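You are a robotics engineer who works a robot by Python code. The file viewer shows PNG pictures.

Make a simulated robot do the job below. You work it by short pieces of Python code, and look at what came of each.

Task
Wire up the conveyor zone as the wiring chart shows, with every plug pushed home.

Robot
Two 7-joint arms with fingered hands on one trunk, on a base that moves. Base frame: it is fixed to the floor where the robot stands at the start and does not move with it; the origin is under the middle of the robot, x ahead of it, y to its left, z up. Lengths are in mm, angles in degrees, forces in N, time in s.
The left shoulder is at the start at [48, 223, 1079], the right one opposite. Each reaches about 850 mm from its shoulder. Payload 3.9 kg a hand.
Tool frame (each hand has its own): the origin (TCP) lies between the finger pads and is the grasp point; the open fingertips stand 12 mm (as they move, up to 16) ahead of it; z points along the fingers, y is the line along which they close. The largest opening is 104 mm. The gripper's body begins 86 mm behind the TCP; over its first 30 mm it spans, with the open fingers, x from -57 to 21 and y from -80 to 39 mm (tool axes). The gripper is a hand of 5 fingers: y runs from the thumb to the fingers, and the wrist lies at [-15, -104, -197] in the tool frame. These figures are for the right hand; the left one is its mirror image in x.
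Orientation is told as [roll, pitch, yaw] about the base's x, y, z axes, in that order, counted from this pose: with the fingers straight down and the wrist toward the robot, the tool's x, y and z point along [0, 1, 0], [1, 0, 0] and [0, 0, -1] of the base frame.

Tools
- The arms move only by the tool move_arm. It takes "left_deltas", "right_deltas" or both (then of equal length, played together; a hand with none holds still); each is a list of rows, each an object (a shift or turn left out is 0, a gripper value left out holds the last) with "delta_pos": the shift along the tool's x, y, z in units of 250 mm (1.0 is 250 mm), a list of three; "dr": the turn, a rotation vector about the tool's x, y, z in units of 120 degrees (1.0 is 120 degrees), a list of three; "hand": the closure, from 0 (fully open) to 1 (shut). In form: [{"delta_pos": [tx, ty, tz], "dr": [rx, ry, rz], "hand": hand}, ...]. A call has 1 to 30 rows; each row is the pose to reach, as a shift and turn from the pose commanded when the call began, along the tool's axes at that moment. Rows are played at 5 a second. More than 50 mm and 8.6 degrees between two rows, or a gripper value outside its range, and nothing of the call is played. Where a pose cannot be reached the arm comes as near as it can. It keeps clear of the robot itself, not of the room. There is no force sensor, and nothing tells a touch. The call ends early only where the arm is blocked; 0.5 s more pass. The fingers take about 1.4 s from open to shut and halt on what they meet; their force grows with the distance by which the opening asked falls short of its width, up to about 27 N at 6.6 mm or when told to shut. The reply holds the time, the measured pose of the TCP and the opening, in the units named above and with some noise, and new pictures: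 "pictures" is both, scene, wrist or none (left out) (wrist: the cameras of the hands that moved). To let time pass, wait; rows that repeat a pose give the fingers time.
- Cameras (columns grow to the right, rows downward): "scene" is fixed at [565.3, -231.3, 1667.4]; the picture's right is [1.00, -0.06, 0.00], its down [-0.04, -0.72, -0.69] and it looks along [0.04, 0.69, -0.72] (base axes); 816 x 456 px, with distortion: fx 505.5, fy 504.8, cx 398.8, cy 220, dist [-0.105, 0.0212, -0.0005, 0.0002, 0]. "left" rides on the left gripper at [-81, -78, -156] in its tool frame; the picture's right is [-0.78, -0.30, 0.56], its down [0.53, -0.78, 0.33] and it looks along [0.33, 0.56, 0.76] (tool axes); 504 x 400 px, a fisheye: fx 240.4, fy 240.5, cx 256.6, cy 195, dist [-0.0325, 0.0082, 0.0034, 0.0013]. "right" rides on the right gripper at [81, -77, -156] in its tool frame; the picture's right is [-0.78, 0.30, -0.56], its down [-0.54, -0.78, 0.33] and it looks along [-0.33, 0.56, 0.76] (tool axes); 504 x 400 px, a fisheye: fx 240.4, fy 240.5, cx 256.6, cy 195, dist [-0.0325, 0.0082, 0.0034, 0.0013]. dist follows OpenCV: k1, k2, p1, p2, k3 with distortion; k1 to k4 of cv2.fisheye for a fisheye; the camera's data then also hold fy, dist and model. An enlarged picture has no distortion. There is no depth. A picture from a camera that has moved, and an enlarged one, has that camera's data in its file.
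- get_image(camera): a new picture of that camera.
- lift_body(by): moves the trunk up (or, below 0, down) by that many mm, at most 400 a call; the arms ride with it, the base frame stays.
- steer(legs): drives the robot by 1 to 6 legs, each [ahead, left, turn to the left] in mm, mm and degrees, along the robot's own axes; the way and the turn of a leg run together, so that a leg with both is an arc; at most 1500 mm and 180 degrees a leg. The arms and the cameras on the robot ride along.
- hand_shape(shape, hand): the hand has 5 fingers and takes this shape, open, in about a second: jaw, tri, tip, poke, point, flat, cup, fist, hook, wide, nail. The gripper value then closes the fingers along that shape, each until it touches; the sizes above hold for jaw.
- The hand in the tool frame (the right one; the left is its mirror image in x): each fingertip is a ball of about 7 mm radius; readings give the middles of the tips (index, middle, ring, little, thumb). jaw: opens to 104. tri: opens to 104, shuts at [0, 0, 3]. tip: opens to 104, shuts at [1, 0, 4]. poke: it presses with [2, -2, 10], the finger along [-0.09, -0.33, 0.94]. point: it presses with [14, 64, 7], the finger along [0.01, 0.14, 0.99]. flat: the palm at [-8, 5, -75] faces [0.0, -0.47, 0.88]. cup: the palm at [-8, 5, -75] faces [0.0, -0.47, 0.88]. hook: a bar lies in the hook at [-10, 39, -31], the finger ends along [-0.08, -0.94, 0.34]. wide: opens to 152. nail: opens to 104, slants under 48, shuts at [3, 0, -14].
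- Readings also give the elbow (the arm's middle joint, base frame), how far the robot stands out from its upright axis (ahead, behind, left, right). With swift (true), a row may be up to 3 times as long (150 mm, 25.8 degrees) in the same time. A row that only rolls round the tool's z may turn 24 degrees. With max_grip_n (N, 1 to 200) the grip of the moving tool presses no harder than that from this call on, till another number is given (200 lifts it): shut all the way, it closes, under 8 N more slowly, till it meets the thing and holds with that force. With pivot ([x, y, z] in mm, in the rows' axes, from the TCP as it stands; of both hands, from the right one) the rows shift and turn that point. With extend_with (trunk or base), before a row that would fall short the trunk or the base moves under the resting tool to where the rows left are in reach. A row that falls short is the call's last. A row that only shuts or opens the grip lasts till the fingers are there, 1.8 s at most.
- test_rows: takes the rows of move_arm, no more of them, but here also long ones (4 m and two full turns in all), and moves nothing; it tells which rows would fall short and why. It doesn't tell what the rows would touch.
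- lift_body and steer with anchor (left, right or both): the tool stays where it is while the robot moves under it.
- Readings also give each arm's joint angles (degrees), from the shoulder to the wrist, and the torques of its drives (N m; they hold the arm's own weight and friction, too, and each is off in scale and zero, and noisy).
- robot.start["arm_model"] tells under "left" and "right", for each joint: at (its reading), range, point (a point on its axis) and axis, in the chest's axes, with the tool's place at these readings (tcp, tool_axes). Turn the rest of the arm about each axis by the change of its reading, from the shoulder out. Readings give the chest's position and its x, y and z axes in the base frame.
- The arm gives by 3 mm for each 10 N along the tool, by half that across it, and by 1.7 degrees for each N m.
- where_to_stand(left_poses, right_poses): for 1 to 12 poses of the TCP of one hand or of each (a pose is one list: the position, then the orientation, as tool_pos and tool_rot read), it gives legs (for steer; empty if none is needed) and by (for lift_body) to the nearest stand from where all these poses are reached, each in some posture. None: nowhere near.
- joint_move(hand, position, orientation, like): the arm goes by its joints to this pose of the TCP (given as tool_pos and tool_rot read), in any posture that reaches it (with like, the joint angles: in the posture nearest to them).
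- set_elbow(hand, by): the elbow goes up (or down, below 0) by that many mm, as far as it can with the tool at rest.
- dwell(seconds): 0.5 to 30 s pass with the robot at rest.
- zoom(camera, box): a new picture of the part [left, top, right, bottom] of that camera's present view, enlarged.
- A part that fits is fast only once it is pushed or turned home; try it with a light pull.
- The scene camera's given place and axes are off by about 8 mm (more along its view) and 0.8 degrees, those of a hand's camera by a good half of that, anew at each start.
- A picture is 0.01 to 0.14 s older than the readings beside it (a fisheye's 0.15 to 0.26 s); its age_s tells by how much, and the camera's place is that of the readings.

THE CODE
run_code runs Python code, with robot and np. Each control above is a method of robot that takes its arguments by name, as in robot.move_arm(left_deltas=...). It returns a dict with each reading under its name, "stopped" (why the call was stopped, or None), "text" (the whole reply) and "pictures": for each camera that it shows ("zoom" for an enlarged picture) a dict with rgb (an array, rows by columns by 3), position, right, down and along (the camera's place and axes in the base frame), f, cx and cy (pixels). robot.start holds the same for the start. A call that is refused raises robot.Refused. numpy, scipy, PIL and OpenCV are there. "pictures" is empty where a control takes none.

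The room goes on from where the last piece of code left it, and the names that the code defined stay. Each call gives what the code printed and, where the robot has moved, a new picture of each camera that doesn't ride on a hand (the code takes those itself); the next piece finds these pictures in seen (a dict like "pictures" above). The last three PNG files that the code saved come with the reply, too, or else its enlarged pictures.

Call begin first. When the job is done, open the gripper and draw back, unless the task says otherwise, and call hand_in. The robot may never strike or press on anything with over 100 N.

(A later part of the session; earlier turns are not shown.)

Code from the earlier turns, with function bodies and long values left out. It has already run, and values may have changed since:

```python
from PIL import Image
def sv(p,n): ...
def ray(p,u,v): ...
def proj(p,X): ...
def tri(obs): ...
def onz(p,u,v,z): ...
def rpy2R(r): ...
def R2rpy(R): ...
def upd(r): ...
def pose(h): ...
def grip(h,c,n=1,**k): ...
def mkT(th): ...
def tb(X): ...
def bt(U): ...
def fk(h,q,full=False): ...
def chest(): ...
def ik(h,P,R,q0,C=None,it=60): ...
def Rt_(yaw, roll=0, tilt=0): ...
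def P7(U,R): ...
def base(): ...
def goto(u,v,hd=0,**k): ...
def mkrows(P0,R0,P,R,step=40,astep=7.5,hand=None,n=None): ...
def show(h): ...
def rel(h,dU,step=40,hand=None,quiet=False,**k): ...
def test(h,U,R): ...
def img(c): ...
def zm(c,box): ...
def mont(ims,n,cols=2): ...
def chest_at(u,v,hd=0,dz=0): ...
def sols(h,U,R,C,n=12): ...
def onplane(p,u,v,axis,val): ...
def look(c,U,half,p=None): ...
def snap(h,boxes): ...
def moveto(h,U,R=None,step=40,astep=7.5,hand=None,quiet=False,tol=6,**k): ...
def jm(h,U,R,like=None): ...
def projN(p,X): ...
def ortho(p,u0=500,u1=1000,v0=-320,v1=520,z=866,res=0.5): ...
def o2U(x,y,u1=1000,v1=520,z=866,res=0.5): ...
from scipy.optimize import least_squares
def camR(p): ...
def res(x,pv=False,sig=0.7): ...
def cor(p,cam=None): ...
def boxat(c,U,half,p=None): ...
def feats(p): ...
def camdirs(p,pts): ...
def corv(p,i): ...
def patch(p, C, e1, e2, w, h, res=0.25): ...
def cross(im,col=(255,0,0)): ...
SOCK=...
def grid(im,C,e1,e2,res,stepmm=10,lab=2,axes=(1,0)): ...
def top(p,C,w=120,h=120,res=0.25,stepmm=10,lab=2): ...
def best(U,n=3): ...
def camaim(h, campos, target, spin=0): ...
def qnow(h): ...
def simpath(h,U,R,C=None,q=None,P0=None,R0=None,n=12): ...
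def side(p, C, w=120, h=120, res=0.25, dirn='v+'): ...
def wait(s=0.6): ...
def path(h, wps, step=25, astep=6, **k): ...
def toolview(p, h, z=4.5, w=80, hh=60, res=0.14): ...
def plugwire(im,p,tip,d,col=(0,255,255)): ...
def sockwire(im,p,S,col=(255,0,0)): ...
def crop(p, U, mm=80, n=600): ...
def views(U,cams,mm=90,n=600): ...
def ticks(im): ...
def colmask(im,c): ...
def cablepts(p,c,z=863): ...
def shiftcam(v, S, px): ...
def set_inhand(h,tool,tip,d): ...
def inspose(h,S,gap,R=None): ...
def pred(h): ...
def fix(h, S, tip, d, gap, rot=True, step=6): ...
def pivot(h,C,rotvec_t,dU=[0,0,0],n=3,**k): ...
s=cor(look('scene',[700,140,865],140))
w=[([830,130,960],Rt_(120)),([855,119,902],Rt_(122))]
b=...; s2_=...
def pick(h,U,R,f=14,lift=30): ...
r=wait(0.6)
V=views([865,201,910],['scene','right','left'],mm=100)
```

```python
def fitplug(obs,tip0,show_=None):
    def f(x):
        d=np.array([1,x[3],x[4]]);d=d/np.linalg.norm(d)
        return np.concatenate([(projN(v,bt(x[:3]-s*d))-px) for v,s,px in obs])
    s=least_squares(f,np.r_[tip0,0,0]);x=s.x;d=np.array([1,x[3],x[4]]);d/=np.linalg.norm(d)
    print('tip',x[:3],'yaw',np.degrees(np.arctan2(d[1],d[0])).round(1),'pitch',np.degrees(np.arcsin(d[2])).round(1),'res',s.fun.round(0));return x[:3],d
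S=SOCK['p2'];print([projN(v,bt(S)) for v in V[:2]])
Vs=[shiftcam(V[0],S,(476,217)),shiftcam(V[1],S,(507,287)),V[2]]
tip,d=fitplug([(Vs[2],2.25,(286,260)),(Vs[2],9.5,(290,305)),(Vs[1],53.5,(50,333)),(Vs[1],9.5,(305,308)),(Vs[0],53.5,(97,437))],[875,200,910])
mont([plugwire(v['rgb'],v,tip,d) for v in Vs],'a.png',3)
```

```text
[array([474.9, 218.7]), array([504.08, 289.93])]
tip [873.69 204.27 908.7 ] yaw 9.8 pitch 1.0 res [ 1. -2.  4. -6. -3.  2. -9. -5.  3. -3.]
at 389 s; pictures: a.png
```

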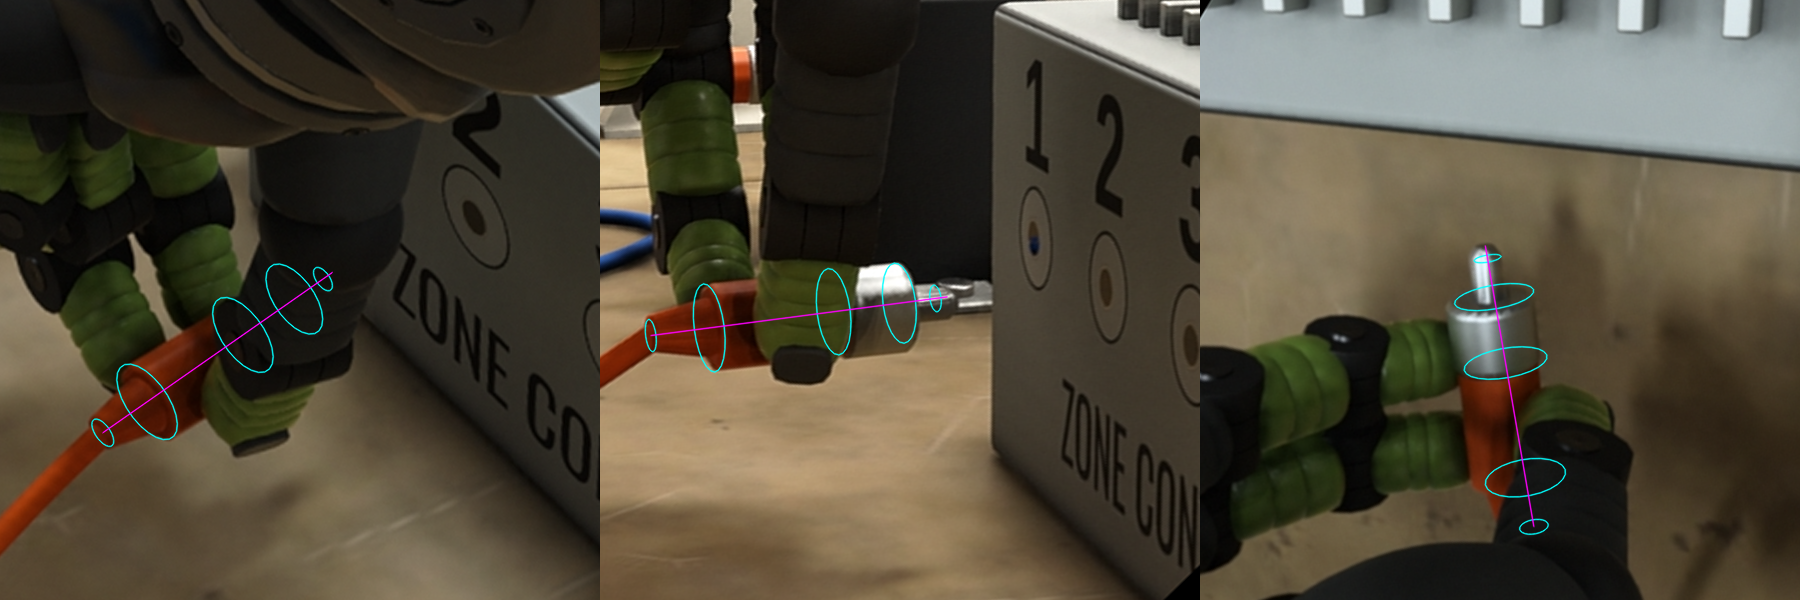

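```python
tip,d=fitplug([(Vs[2],2.25,(286,260)),(Vs[2],9.5,(290,303)),(Vs[2],21.5,(297,365)),(Vs[2],43.5,(309,477)),(Vs[1],53.7,(50,333)),(Vs[1],9.5,(305,308))],[875,200,910])
r=fix('left',S,tip,d,7);r=wait(0.6);show('left')
V=views([878,201,910],['scene','right','left'],mm=80)
mont([ticks(v['rgb']) for v in V],'a.png',3)
```

```text
tip [874.19 203.99 908.99] yaw 6.0 pitch 1.4 res [ 1. -4.  2. -6.  2. -3.  3. -2. -7. -1. -7. -7.]
left U [863.08 200.86 914.4 ] rpyT [ 1.7   0.2  85.37] w 8.6 q [102.0, 28.4, -126.7, 84.3, -93.7, 92.8, -29.8] elb [ 699.83  320.42 1259.  ]
at 392 s; pictures: scene, a.png
```

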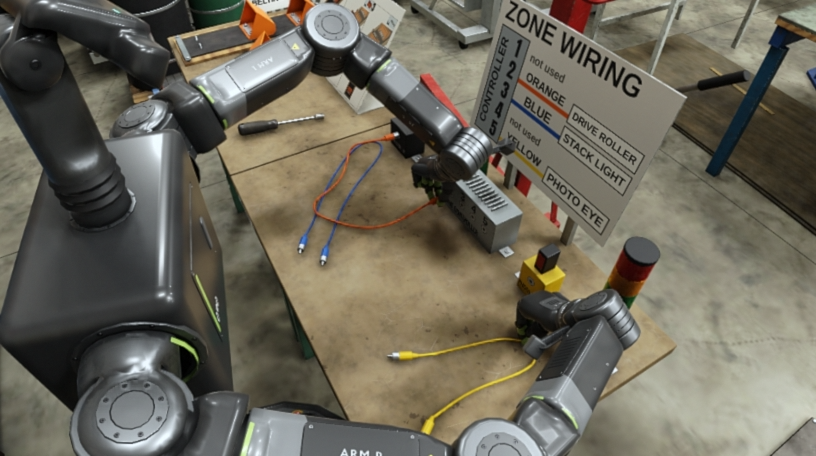

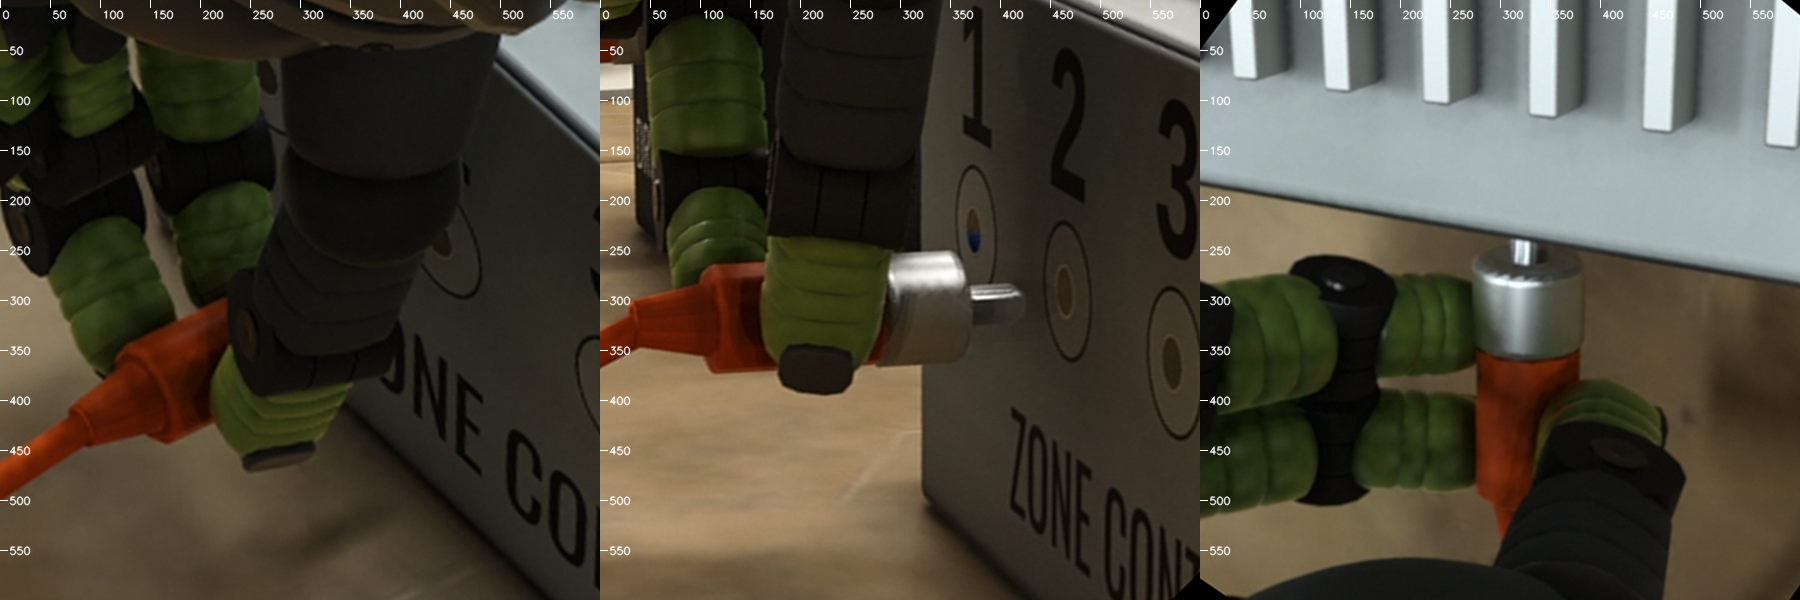

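```python
print([projN(v,bt(S)) for v in V[:2]])
Vs=[shiftcam(V[0],S,(441,237)),shiftcam(V[1],S,(467,292)),V[2]]
tip,d=fitplug([(Vs[2],9.5,(328,263)),(Vs[2],21.5,(328,343)),(Vs[2],43.5,(326,490)),(Vs[1],53.7,(36,324)),(Vs[1],2.25,(409,304)),(Vs[1],9.5,(352,306)),(Vs[0],53.7,(80,424))],[894,200,910])
r=fix('left',S,tip,d,2,rot=False);r=wait(0.6);show('left')
V=views([882,201,910],['scene','right','left'],mm=80)
mont([ticks(v['rgb']) for v in V],'a.png',3)
```

```text
[array([439.24, 235.18]), array([462.79, 292.54])]
tip [893.71 196.84 909.29] yaw -0.6 pitch -1.3 res [ 1. -4. -2.  1. -4.  1. -6. -2.  0. -0.  5.  0.  2.  6.]
left U [868.48 205.64 915.6 ] rpyT [ 1.7   0.2  85.37] w 9.2 q [103.0, 27.7, -129.0, 83.1, -92.4, 91.0, -30.9] elb [ 695.98  317.57 1264.3 ]
at 395 s; pictures: scene, a.png
```

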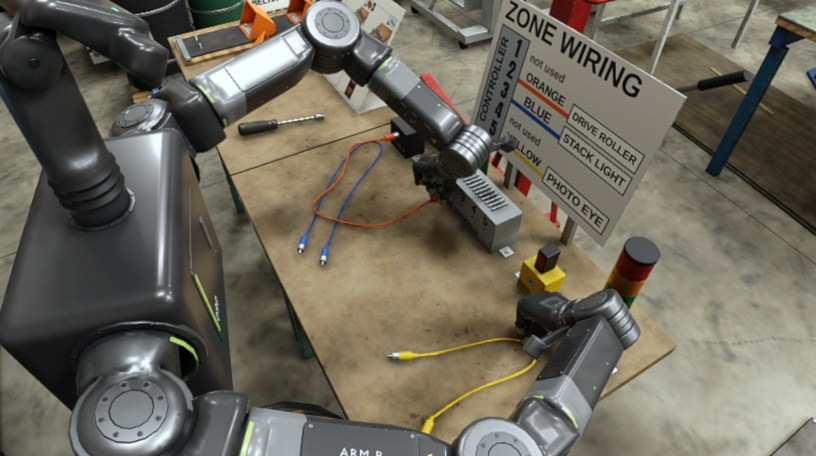

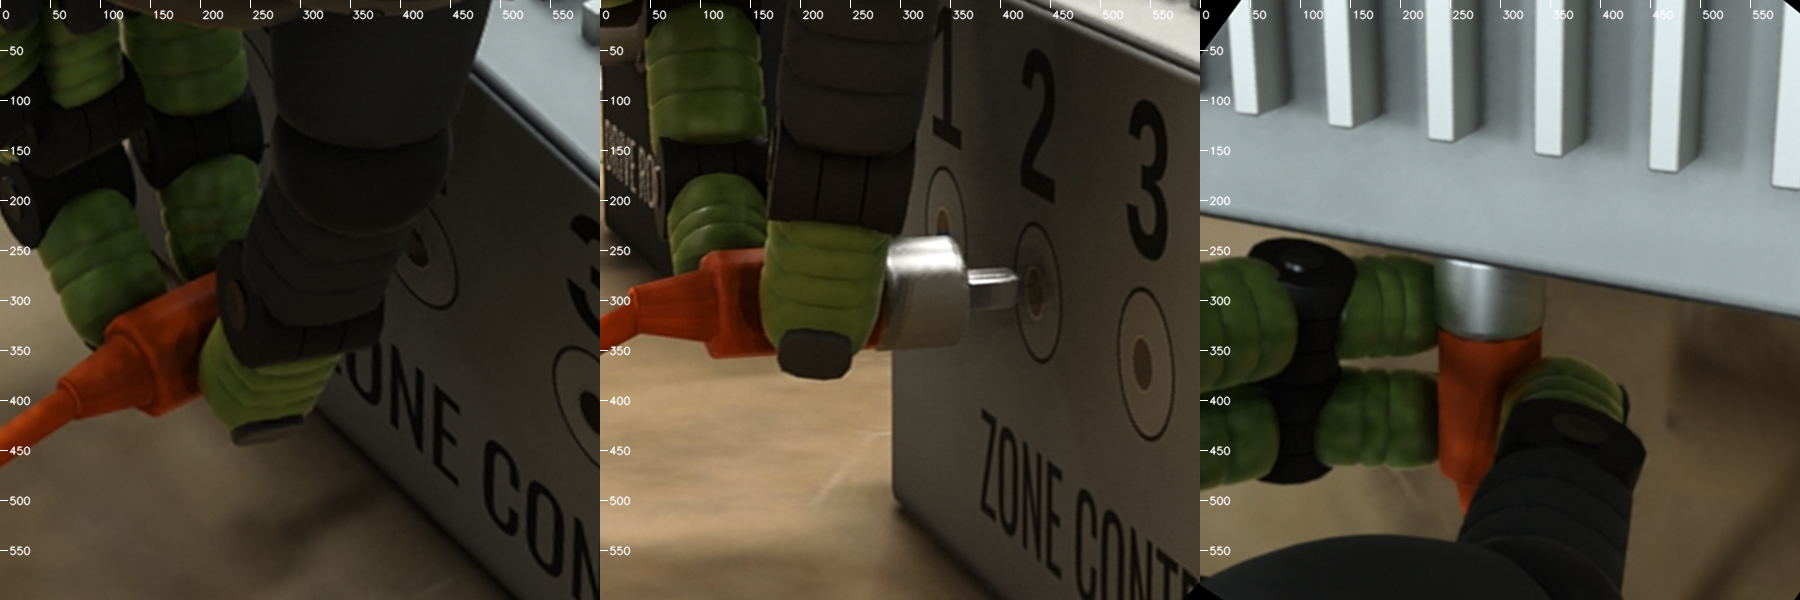

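```python
Vs=[shiftcam(V[0],S,(417,248)),shiftcam(V[1],S,(438,292)),V[2]]
tip,d=fitplug([(Vs[2],21.5,(291,322)),(Vs[2],43.5,(289,468)),(Vs[1],53.7,(36,309)),(Vs[1],2.25,(406,289)),(Vs[1],9.5,(351,291)),(Vs[0],53.7,(68,397))],[899,200,910])
e=S-tip;print(e)
r=rel('left',[0,e[1]*0.8,e[2]],quiet=True);print(r['left_joint torques'])
r=rel('left',[e[0]+8,0,0],step=1.8,quiet=True);r=wait(0.5);show('left');print(r['left_joint torques'],r['left_fingertips'])
V=views([882,201,910],['scene','right','left'],mm=80)
mont([ticks(v['rgb']) for v in V],'a.png',3)
```

```text
tip [899.48 202.75 909.48] yaw -0.2 pitch -1.2 res [-3.  3. -3.  2. -2.  0.  1.  1.  5.  1.  2.  3.]
[ 1.52 -1.95 -0.08]
[17.22, -1.52, 4.54, -2.16, -0.24, 0.73, 0.01]
left U [873.49 204.1  913.9 ] rpyT [ 2.3   0.1  85.47] w 7.3 q [102.0, 26.7, -128.8, 80.2, -92.0, 91.1, -32.8] elb [ 696.69  315.04 1259.8 ]
[21.72, -2.04, 5.61, -4.83, -2.3, -1.5, 0.42] [[-9.3, 9.1, 3.3], [8.4, 8.1, 4.0], [25.6, -5.0, -64.9], [36.7, -5.0, -70.9], [2.9, -15.1, 2.7]]
at 397 s; pictures: scene, a.png
```

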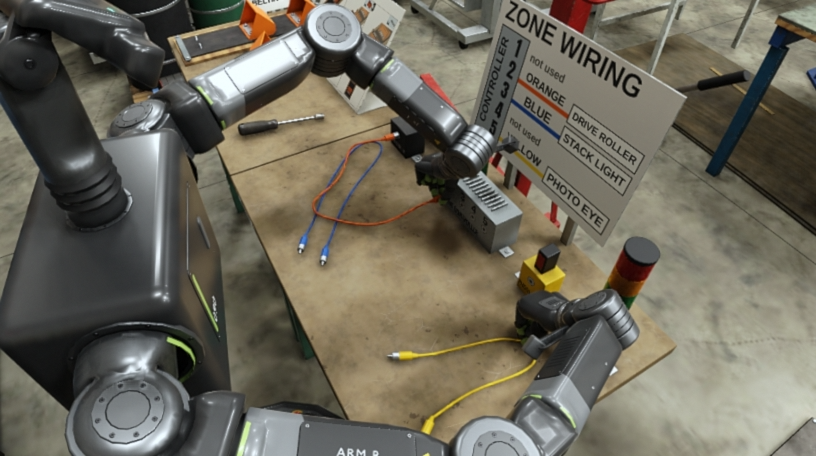

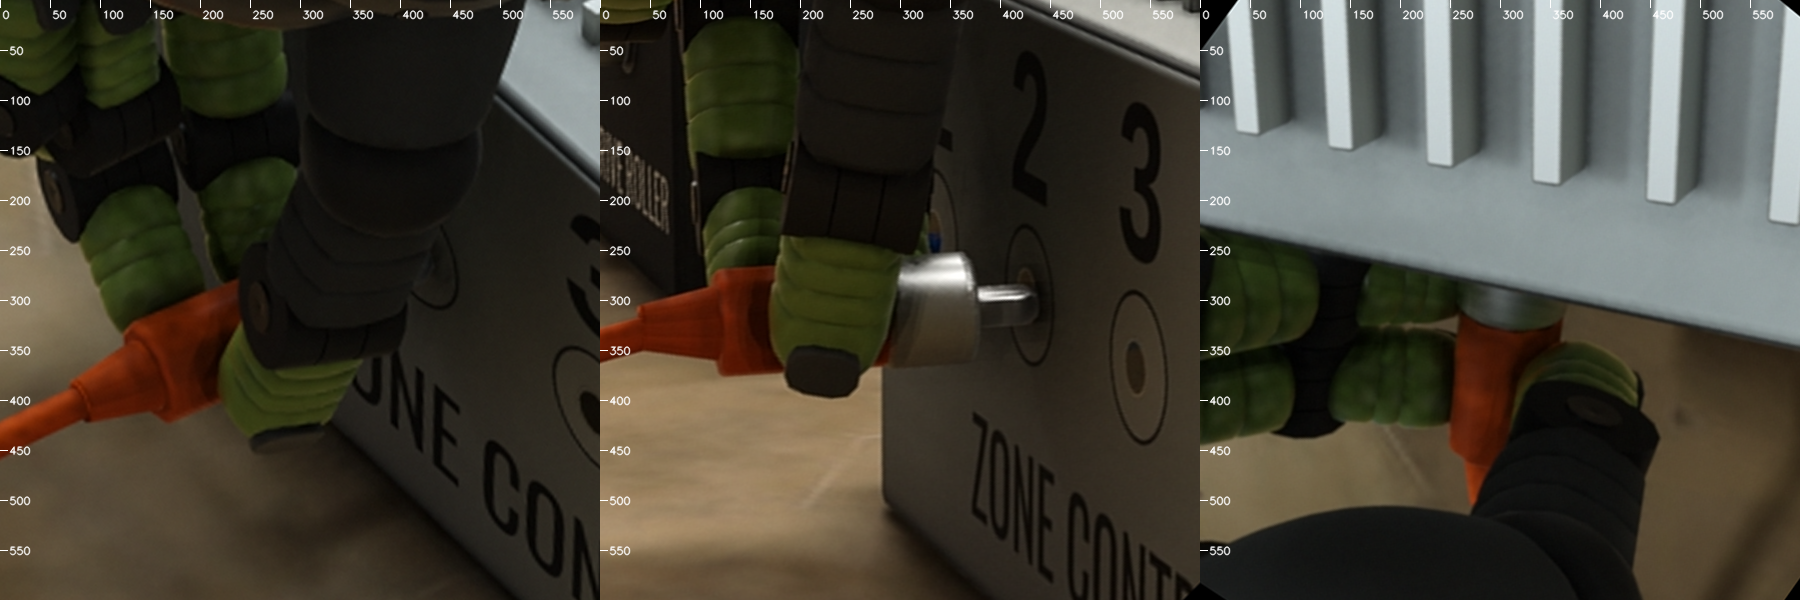

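```python
r=rel('left',[-7,0,0],step=3.5,quiet=True);r=wait(0.5);print(r['left_joint torques'])
V0=views([890,201,910],['right','left'],mm=60)
r=rel('left',[0,2.0,0.4],quiet=True)
r=rel('left',[4,0,0],step=1.4,quiet=True);r=wait(0.5);show('left');print(r['left_joint torques'],r['left_fingertips'])
V=views([890,201,910],['right','left'],mm=60)
mont([ticks(v['rgb']) for v in V0+V],'a.png',2)
```

```text
[17.03, -0.06, 3.46, -0.65, 0.07, 1.07, -0.1]
left U [874.62 206.55 915.8 ] rpyT [ 2.    0.2  85.37] w 7.6 q [102.5, 27.3, -128.8, 81.2, -92.4, 91.0, -32.4] elb [ 693.89  313.02 1264.7 ]
[18.23, -0.98, 4.06, -3.3, -1.0, 0.44, 0.09] [[-8.3, 8.7, 2.8], [7.5, 8.3, 3.6], [25.6, -5.0, -64.9], [36.7, -5.0, -70.9], [1.3, -14.0, 2.8]]
at 401 s; pictures: scene, a.png
```

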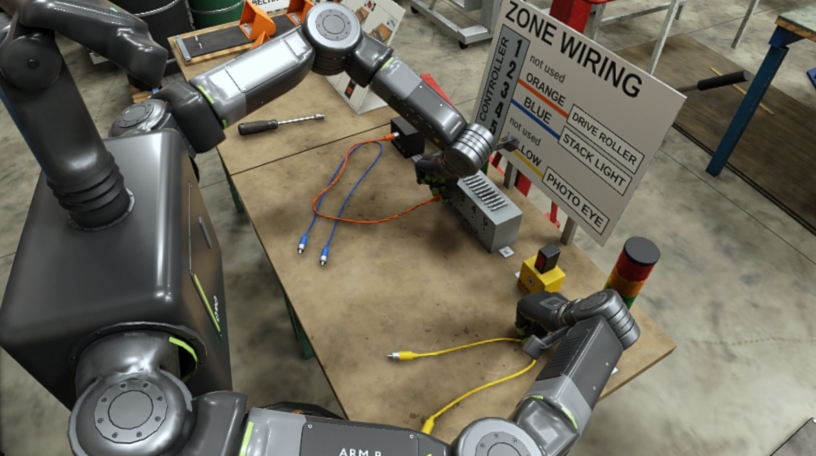

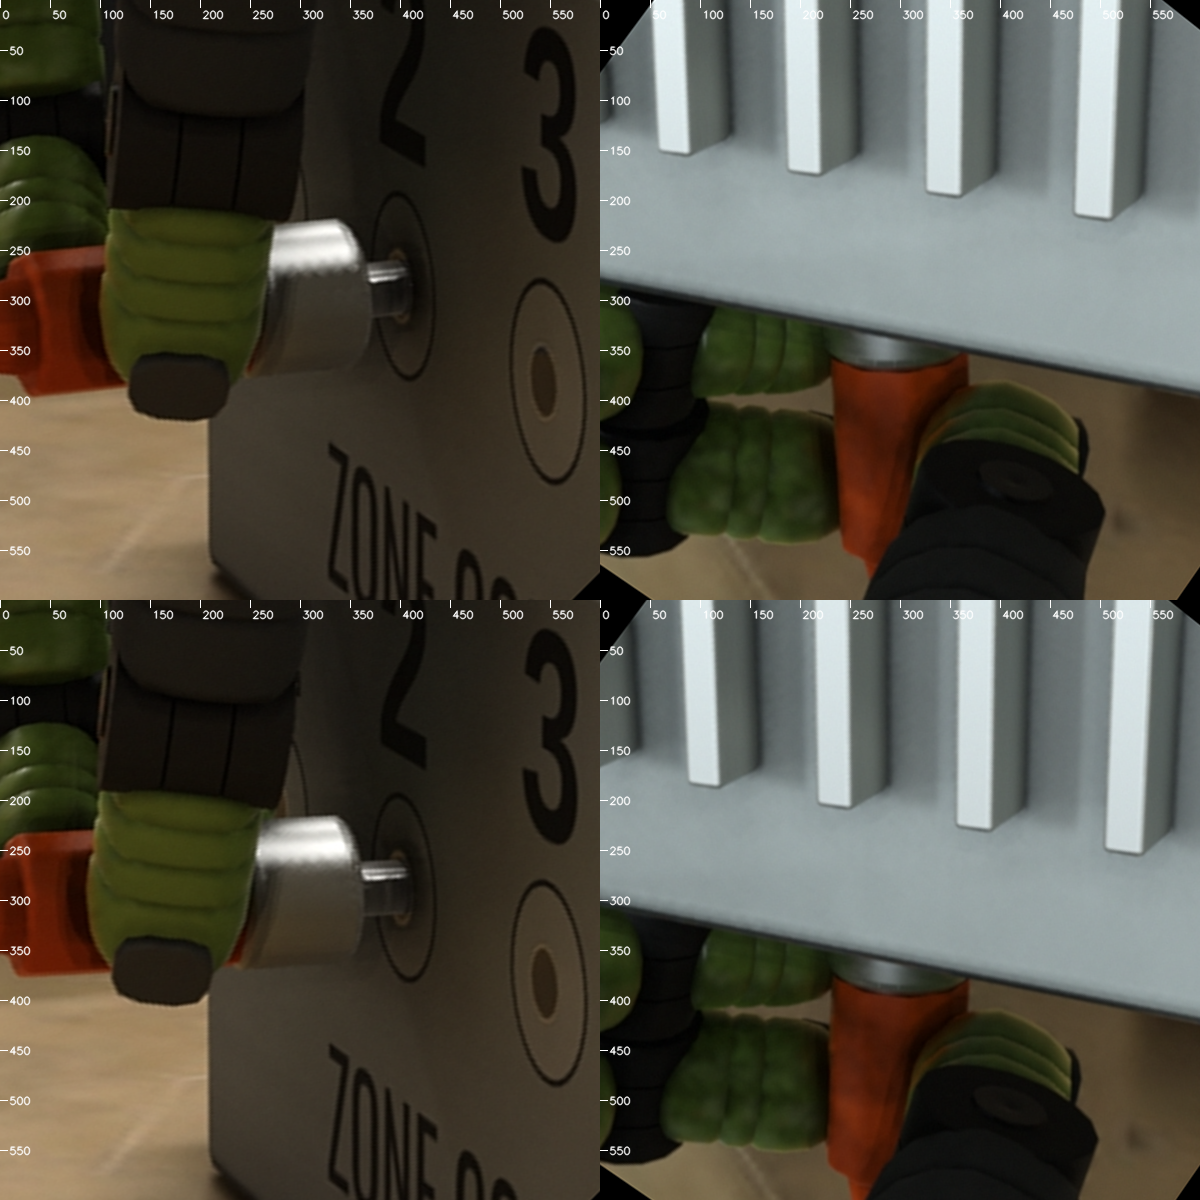

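```python
r=rel('left',[1,-1.3,-0.6],quiet=True)
r=rel('left',[6,0,0],step=1.5,quiet=True);r=wait(0.8);show('left');print(r['left_joint torques'],r['left_fingertips'])
V=views([885,201,910],['right','left'],mm=70)
mont([ticks(v['rgb']) for v in V],'a.png',2)
```

```text
left U [877.33 204.54 914.8 ] rpyT [ 2.2   0.1  85.37] w 8.5 q [101.8, 26.5, -128.6, 79.0, -92.1, 91.1, -33.8] elb [ 698.84  312.06 1261.6 ]
[21.62, -0.85, 5.36, -5.72, -2.58, -1.16, 0.41] [[-7.8, 10.1, 2.7], [7.5, 8.3, 3.6], [25.6, -5.0, -64.9], [36.7, -5.0, -70.9], [1.3, -14.8, 2.8]]
at 404 s; pictures: scene, a.png
```

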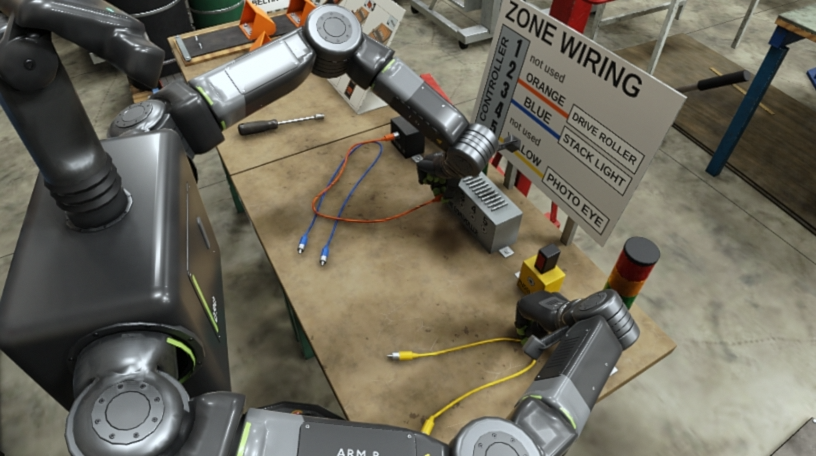

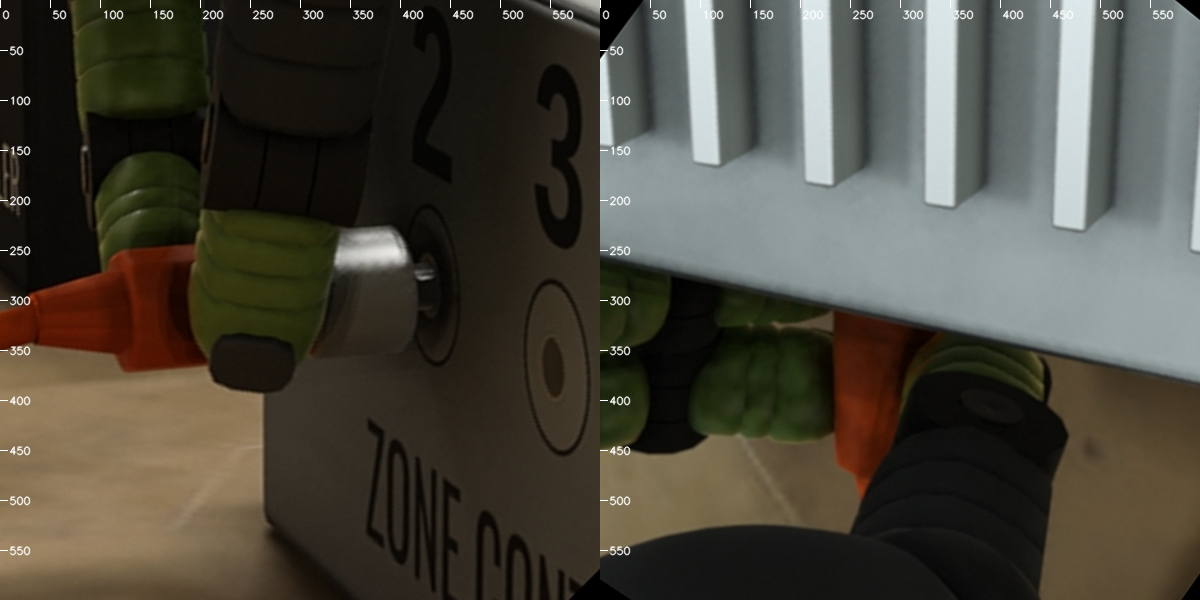

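```python
r=rel('left',[2,0,0],step=1,quiet=True);print(r['left_joint torques'])
r=rel('left',[-4,0,0],step=4,quiet=True);r=grip('left',0.74,2)
def topinch(h,S,ush,shape=True):
    sg=1 if h=='left' else -1;R=Rt_(90*sg);v=S[1]+1.2*sg
    r=path(h,[(tb(pose(h)[0])+[-3,0,20],pose(h)[1]),([850,v,965],R)],step=20)
    r=upd(robot.hand_shape(shape='tip',hand=h));r=grip(h,0.76,1)
    r=moveto(h,[ush-7.5,v,925],R,step=20,quiet=True);r=wait(0.5)
    r=rel(h,np.array([ush-7.5,v,911])-tb(pose(h)[0]),step=7,quiet=True);r=wait(0.6);show(h);print(r[h+'_joint torques'],r[h+'_fingertips'])
topinch('left',S,863.5)
V=views([875,201,910],['right','left'],mm=80)
mont([ticks(v['rgb']) for v in V],'a.png',2)
```

```text
[21.19, -1.18, 5.38, -6.38, -2.7, -1.18, 0.28]
left U [853.35 204.35 963.5 ] rpyT [ 0.   -0.2  89.47] w 28.5 q [108.4, 29.8, -127.0, 88.2, -89.4, 96.6, -26.0] elb [ 687.56  331.79 1291.  ]
left U [856.6  200.65 912.2 ] rpyT [-0.2   0.   90.57] w 23.1 q [102.0, 27.9, -127.8, 84.7, -91.8, 92.6, -23.7] elb [ 698.02  322.24 1261.3 ]
[17.32, -0.55, 4.2, -1.26, -0.25, 0.65, 0.04] [[0.6, 18.6, 3.4], [8.9, -3.6, -47.1], [25.1, -6.5, -54.7], [36.1, -8.6, -62.5], [-0.6, -20.3, 3.2]]
at 414 s; pictures: scene, a.png
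```

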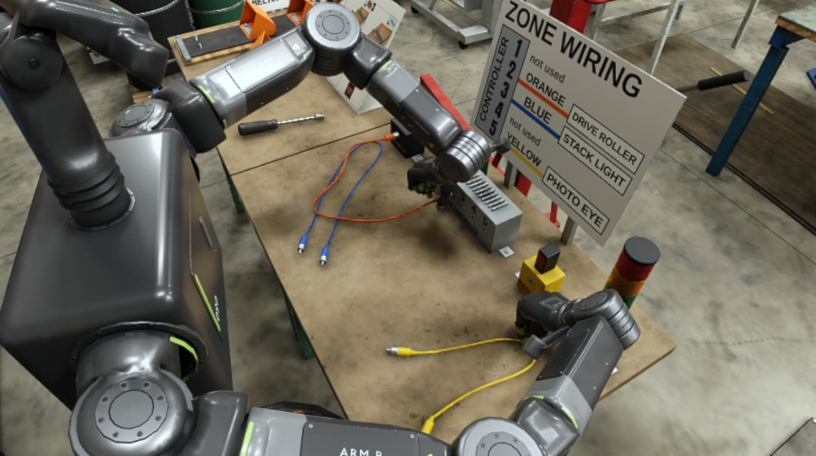

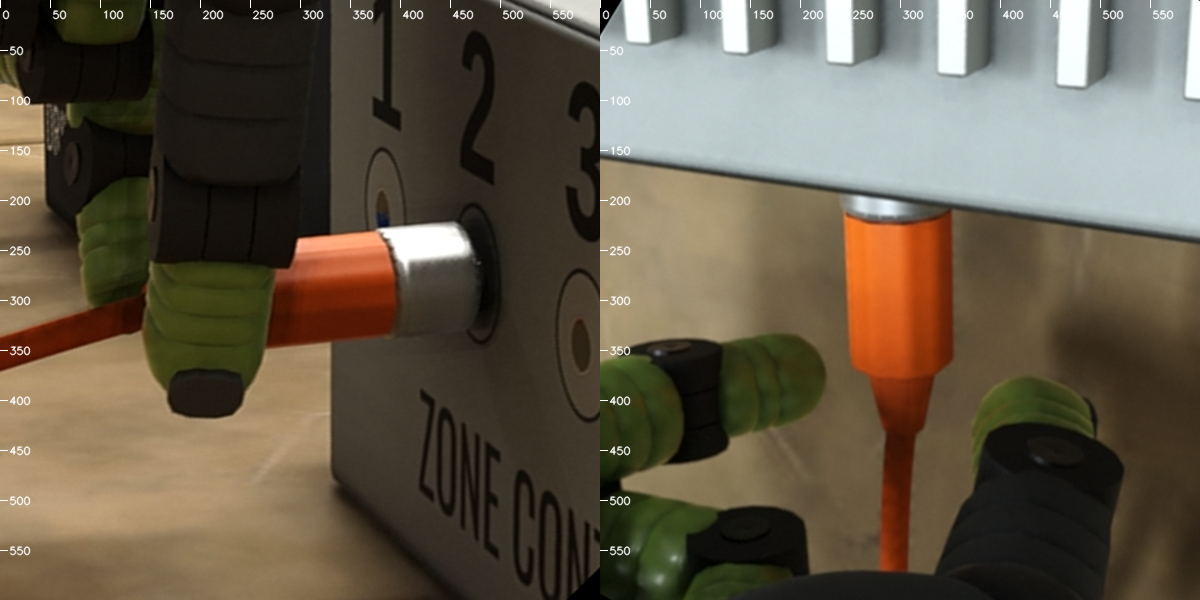

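```python
def pushhome(h,S,cams,dv=0,dz=0,n1=12,n2=7):
    if dv or dz: rel(h,[0,dv,dz],quiet=True)
    r=grip(h,1.0,1,max_grip_n=18);r=wait(0.5);t0=np.array(r[h+'_joint torques']);print('pinch',r[h+'_fingertips'][0],r[h+'_fingertips'][4],t0)
    out=[]
    for n in (n1,n2):
        r=rel(h,[n,0,0],step=1.75,quiet=True);r=wait(0.6);print(tb(pose(h)[0]),np.array(r[h+'_joint torques'])-t0,r[h+'_fingertips'][0],r[h+'_fingertips'][4])
        out+=views(S-[16,0,0],cams[:1],mm=60)
    r=rel(h,[-(n1+n2-3),0,0],step=4,quiet=True);r=grip(h,0.76,2);r=wait(0.6)
    out+=views(S-[16,0,0],cams,mm=60)
    mont([ticks(v['rgb']) for v in out],'a.png',min(3,len(out)) if len(out)!=4 else 2);return out
out=pushhome('left',S,['right'],dv=1.0)
```

```text
pinch [-1.0, 8.2, 4.2] [0.0, -7.7, 2.9] [17.68 -1.01  4.59 -2.13 -0.62  0.58  0.01]
[862.87 206.13 910.6 ] [ 5.4  -0.58  1.72 -3.87 -2.42 -2.15  0.44] [-0.7, 10.0, 4.7] [4.2, -5.9, 1.7]
[863.17 205.11 910.3 ] [ 9.14 -0.47  2.3  -7.38 -4.52 -3.67  0.73] [-0.8, 10.5, 4.6] [5.3, -6.4, 2.4]
at 425 s; pictures: scene, a.png
```

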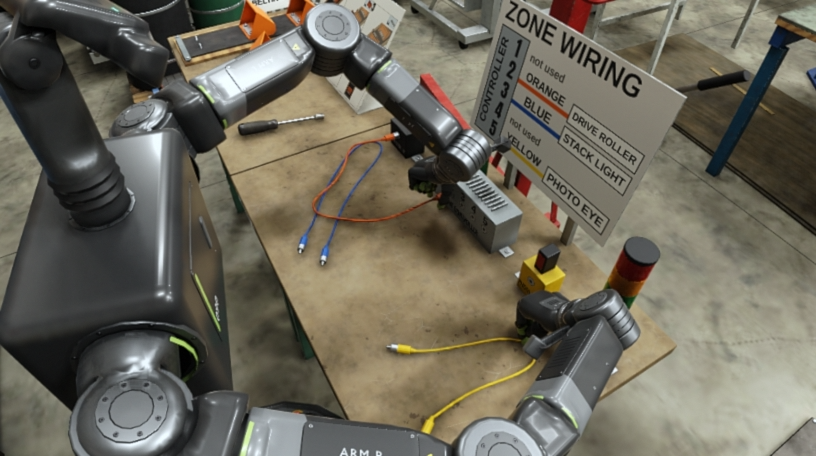

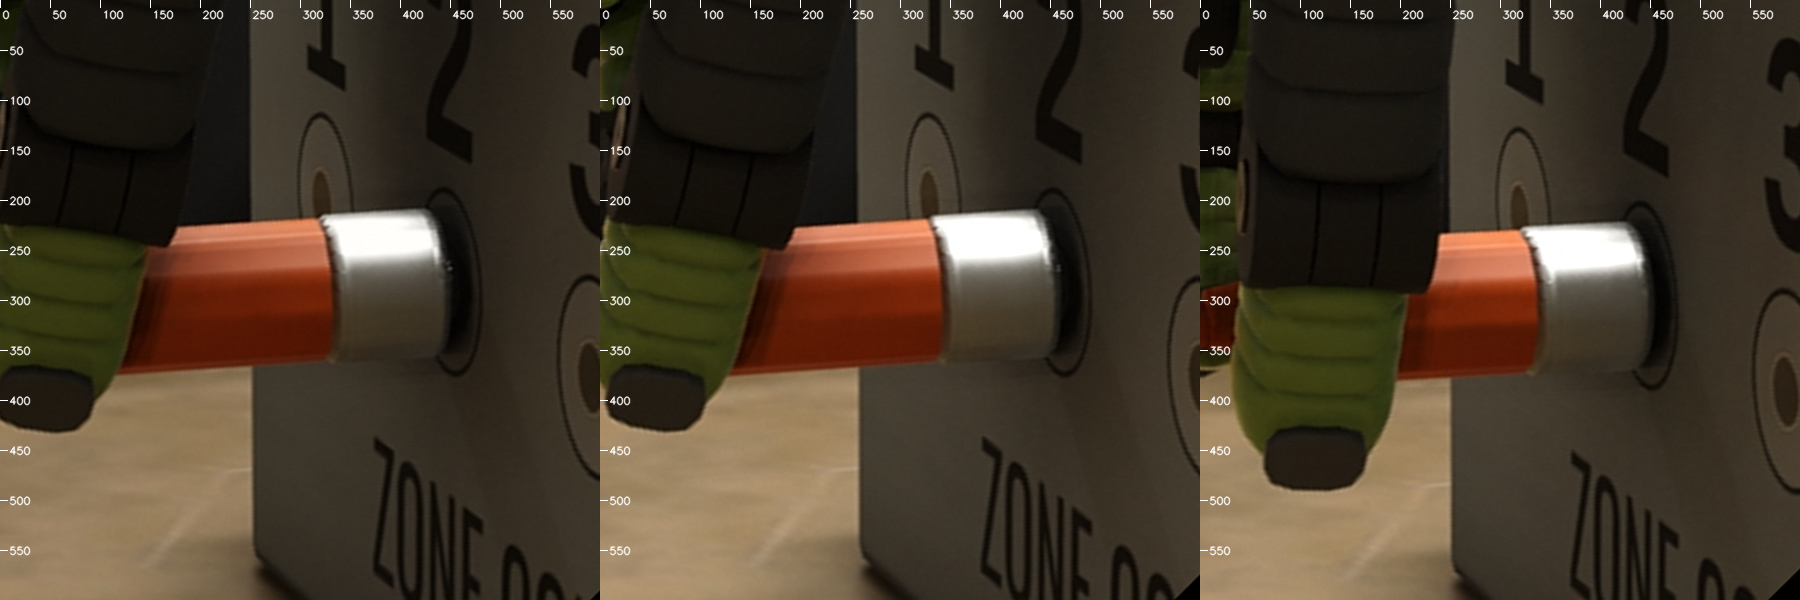

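```python
r=path('left',[(tb(pose('left')[0])+[-4,0,45],Rt_(90)),([760,200,1030],Rt_(90))],step=30);r=wait(0.6)
def sidecheck(S,cam,mm=50):
    v=views(S-[10,0,0],[cam],mm=mm+15,n=700)[0]
    return grid(patch(v,S-[12,0,0],[1,0,0],[0,0,-1],mm,30,0.08),S-[12,0,0],[1,0,0],[0,0,-1],0.08,2,2,(0,2))
mont([sidecheck(SOCK[k],c) for c in ('right','scene') for k in ('dr','p2')],'a.png',2)
```

```text
left U [ 757.97  198.29 1032.  ] rpyT [-0.2   0.1  90.17] w 27.1 q [118.9, 36.0, -122.7, 111.2, -81.1, 104.7, -11.6] elb [ 657.19  366.48 1334.3 ]
at 428 s; pictures: scene, a.png
```

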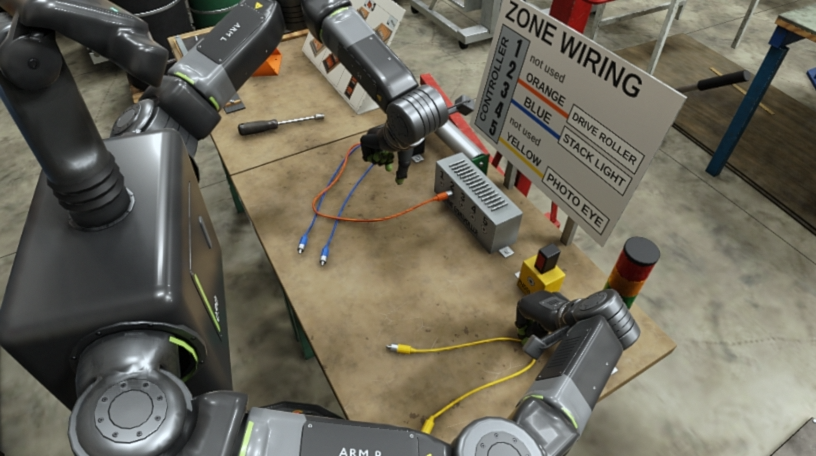

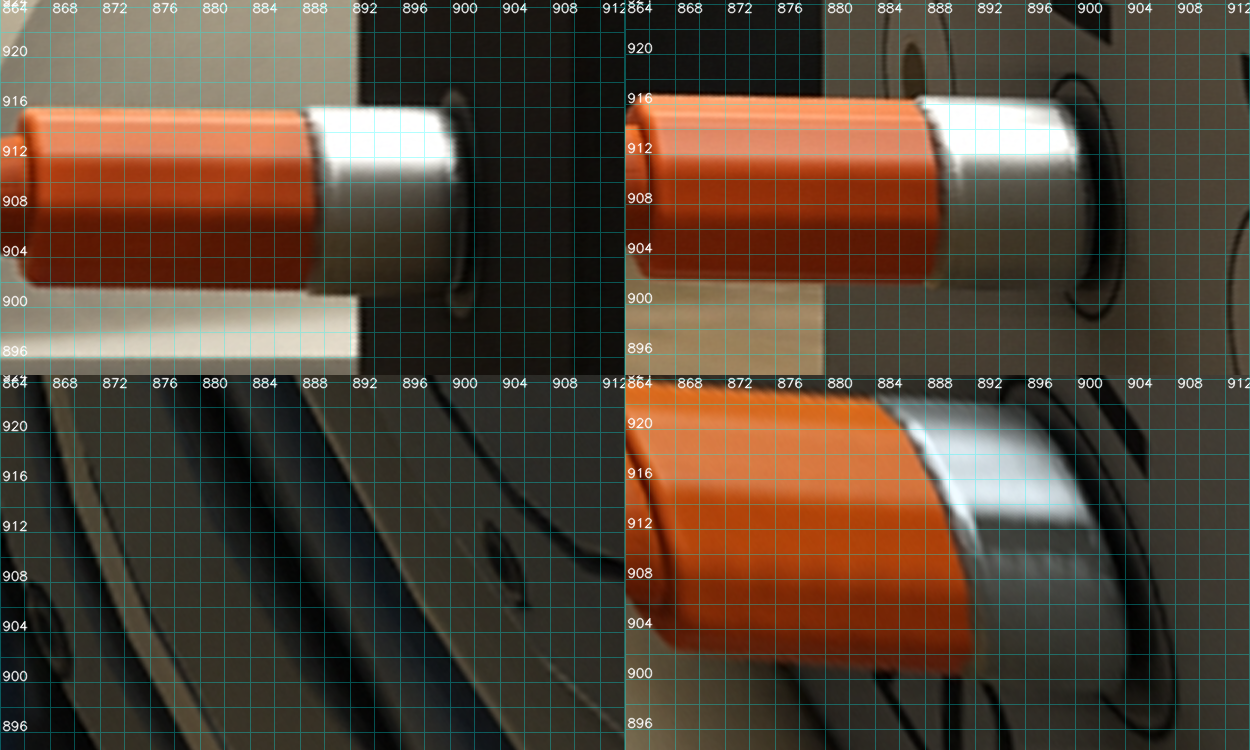

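```python
S=SOCK['p2'];R=Rt_(90)
r=path('left',[([850,201,965],R),([858,201,925],R)],step=25);r=wait(0.5)
r=rel('left',np.array([858,201,911.5])-tb(pose('left')[0]),step=7,quiet=True);r=wait(0.6);show('left')
def pushhome(h,S,cams,steps):
    r=grip(h,1.0,1,max_grip_n=18);r=wait(0.5);t0=np.array(r[h+'_joint torques']);print('pinch',tb(pose(h)[0]),r[h+'_fingertips'][0],r[h+'_fingertips'][4],t0)
    out=[]
    for dU in steps:
        r=rel(h,dU,step=1.75,quiet=True);r=wait(0.6);print(tb(pose(h)[0]),np.array(r[h+'_joint torques'])-t0,r[h+'_fingertips'][0],r[h+'_fingertips'][4])
        out+=views(S-[25,0,0],[h],mm=70)
    tot=np.sum(steps,0)
    r=rel(h,-tot+[2,0,0],step=4,quiet=True);r=grip(h,0.76,2);r=wait(0.6)
    out+=views(S-[25,0,0],[h],mm=70)
    mont([ticks(v['rgb']) for v in out],'a.png',3);mont([sidecheck(S,c) for c in cams],'b.png');return out
out=pushhome('left',S,['right','scene'],[[10,-2,0],[8,-1.5,0]])
```

```text
left U [858.01 201.32 922.6 ] rpyT [ 0.2   0.1  89.87] w 27.1 q [102.4, 28.7, -126.1, 84.8, -92.3, 94.3, -25.2] elb [ 693.    319.93 1262.9 ]
left U [859.08 200.06 913.2 ] rpyT [ 0.2   0.1  89.87] w 27.1 q [101.9, 27.8, -127.6, 84.1, -92.0, 92.6, -24.9] elb [ 697.1  317.6 1261.4]
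pinch [858.65 201.03 910.9 ] [-1.4, 8.0, 4.3] [-0.8, -8.1, 2.0] [18.   -1.33  4.39 -2.44 -0.69  0.47  0.08]
[860.84 199.58 911.8 ] [ 5.08  0.29  1.31 -4.32 -2.8  -2.13  0.42] [-1.7, 8.8, 3.7] [2.2, -6.8, 2.4]
[861.78 199.7  910.3 ] [ 8.4  -0.38  2.35 -7.42 -4.8  -3.9   0.68] [-1.3, 10.9, 4.5] [2.0, -6.1, 2.3]
at 442 s; pictures: scene, a.png, b.png
```

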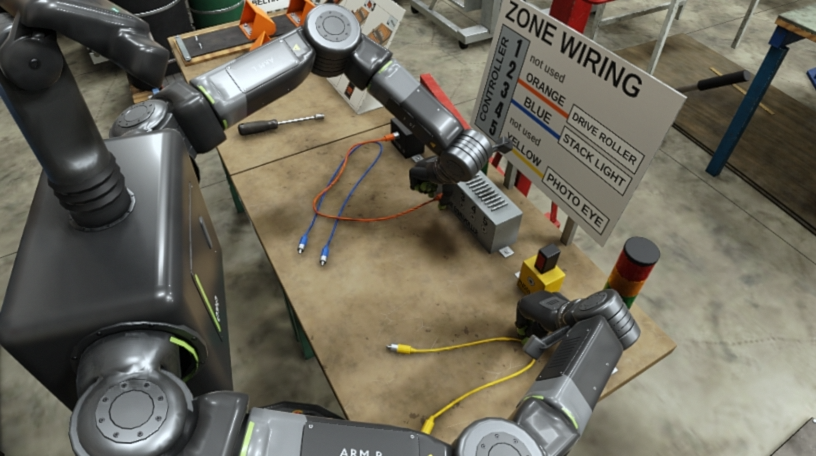

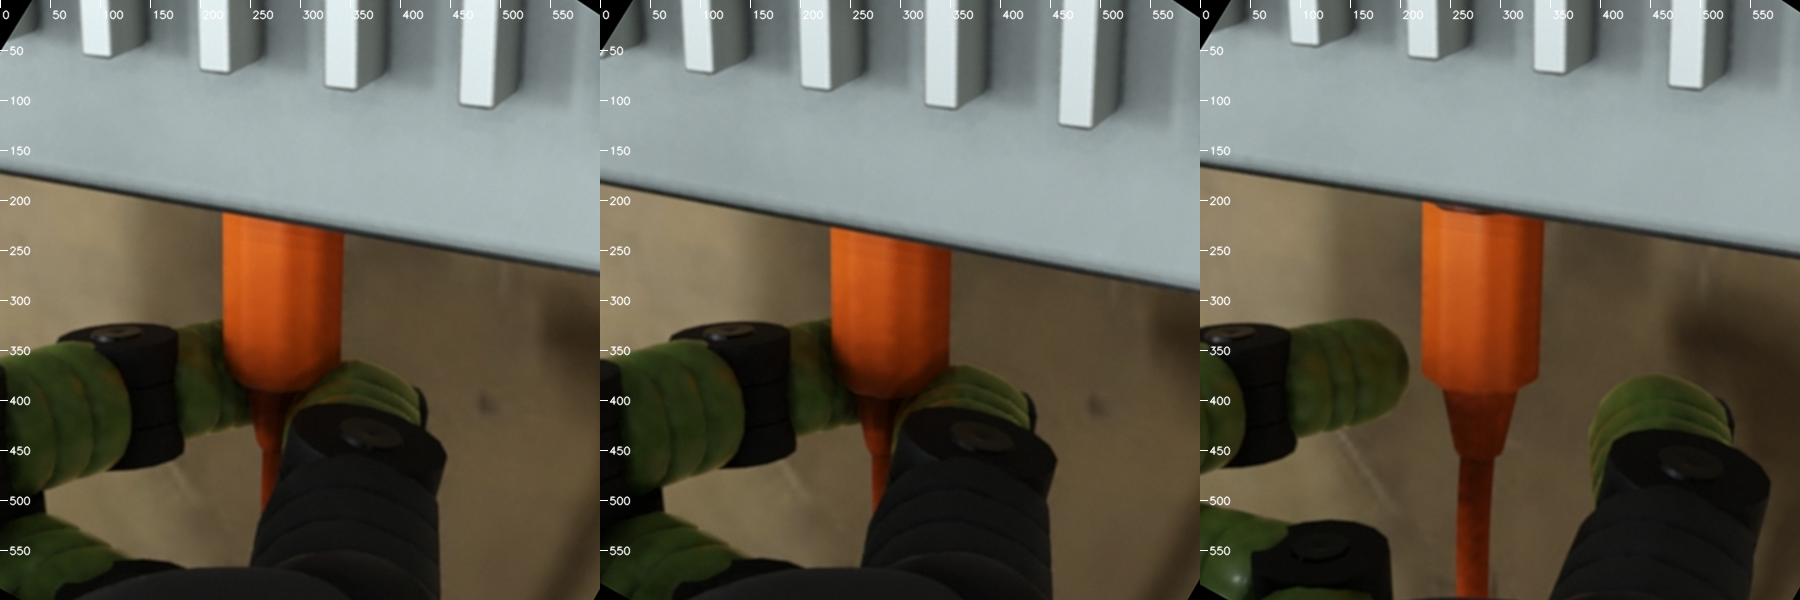

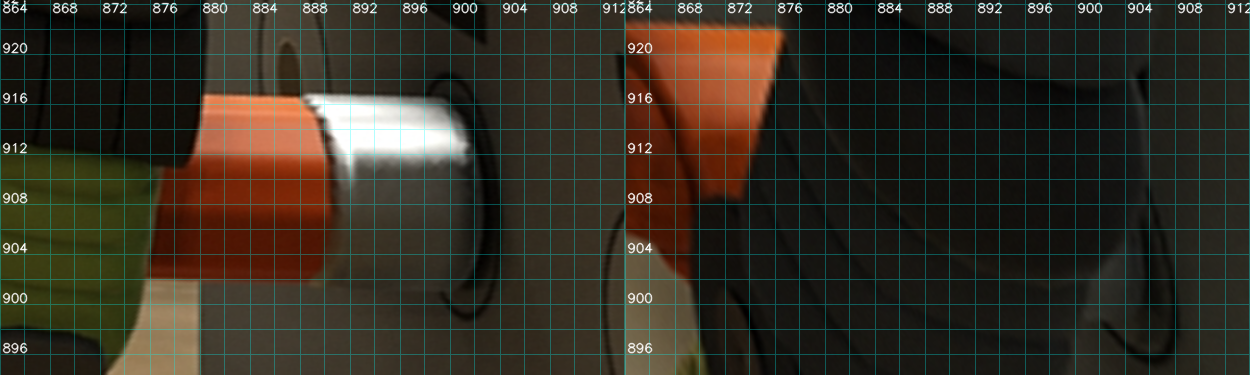

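```python
r=path('left',[(tb(pose('left')[0])+[-4,0,45],Rt_(90)),([760,170,1000],Rt_(110))],step=30)
r=upd(robot.hand_shape(shape='tri',hand='left'));r=grip('left',0.68,1)
s=cor(look('scene',[700,0,865],140));s2_=cor(look('scene',[640,-40,867],40))
mont([top(s,[700,0,864],560,440,0.85,20,2),top(s2_,[640,-40,867],120,120,0.25)],'a.png',2)
```

```text
left U [759.72 168.86 997.7 ] rpyT [ -0.2    0.1  110.17] w 26.7 q [112.1, 29.8, -121.5, 100.0, -72.0, 104.3, 4.1] elb [ 682.99  333.35 1305.6 ]
at 447 s; pictures: scene, a.png
```

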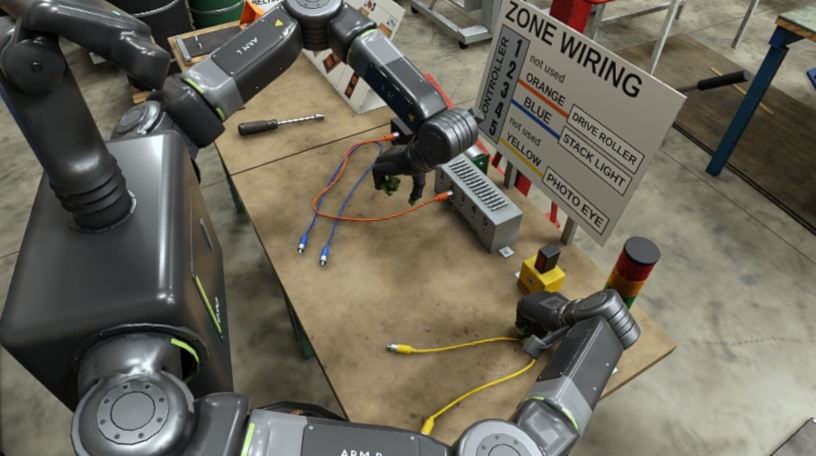

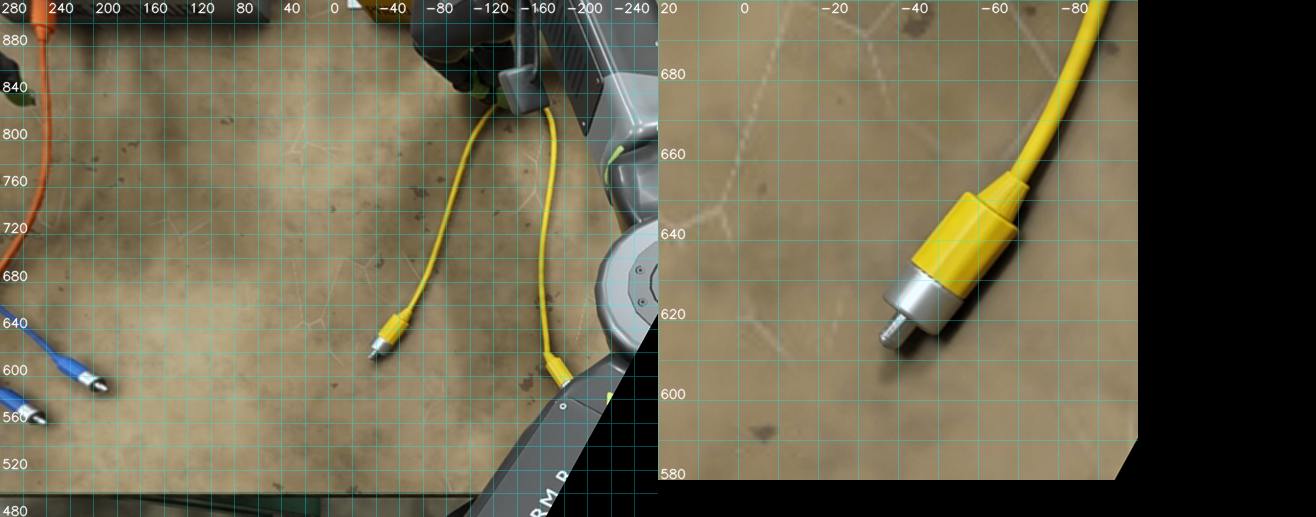

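```python
w=[([700,50,980],Rt_(180)),([645,-50,940],Rt_(231)),([639.3,-56.7,900],Rt_(231))]
if path('left',w,check=True):
    r=path('left',w,step=35,astep=8);r=wait(0.6);print(r['left_width'])
    a=cor(look('left',[637,-55,867],45))
    mont([top(a,[639,-57,867],100,100,0.2)],'a.png',3)
```

```text
every row is in reach
left U [642.78 -53.95 899.4 ] rpyT [  -0.1    -0.2  -129.13] w 33.0 q [104.0, 18.8, -127.6, 103.6, -40.1, 32.3, 108.4] elb [ 703.54  267.29 1271.3 ]
33.0
at 452 s; pictures: scene, a.png
```

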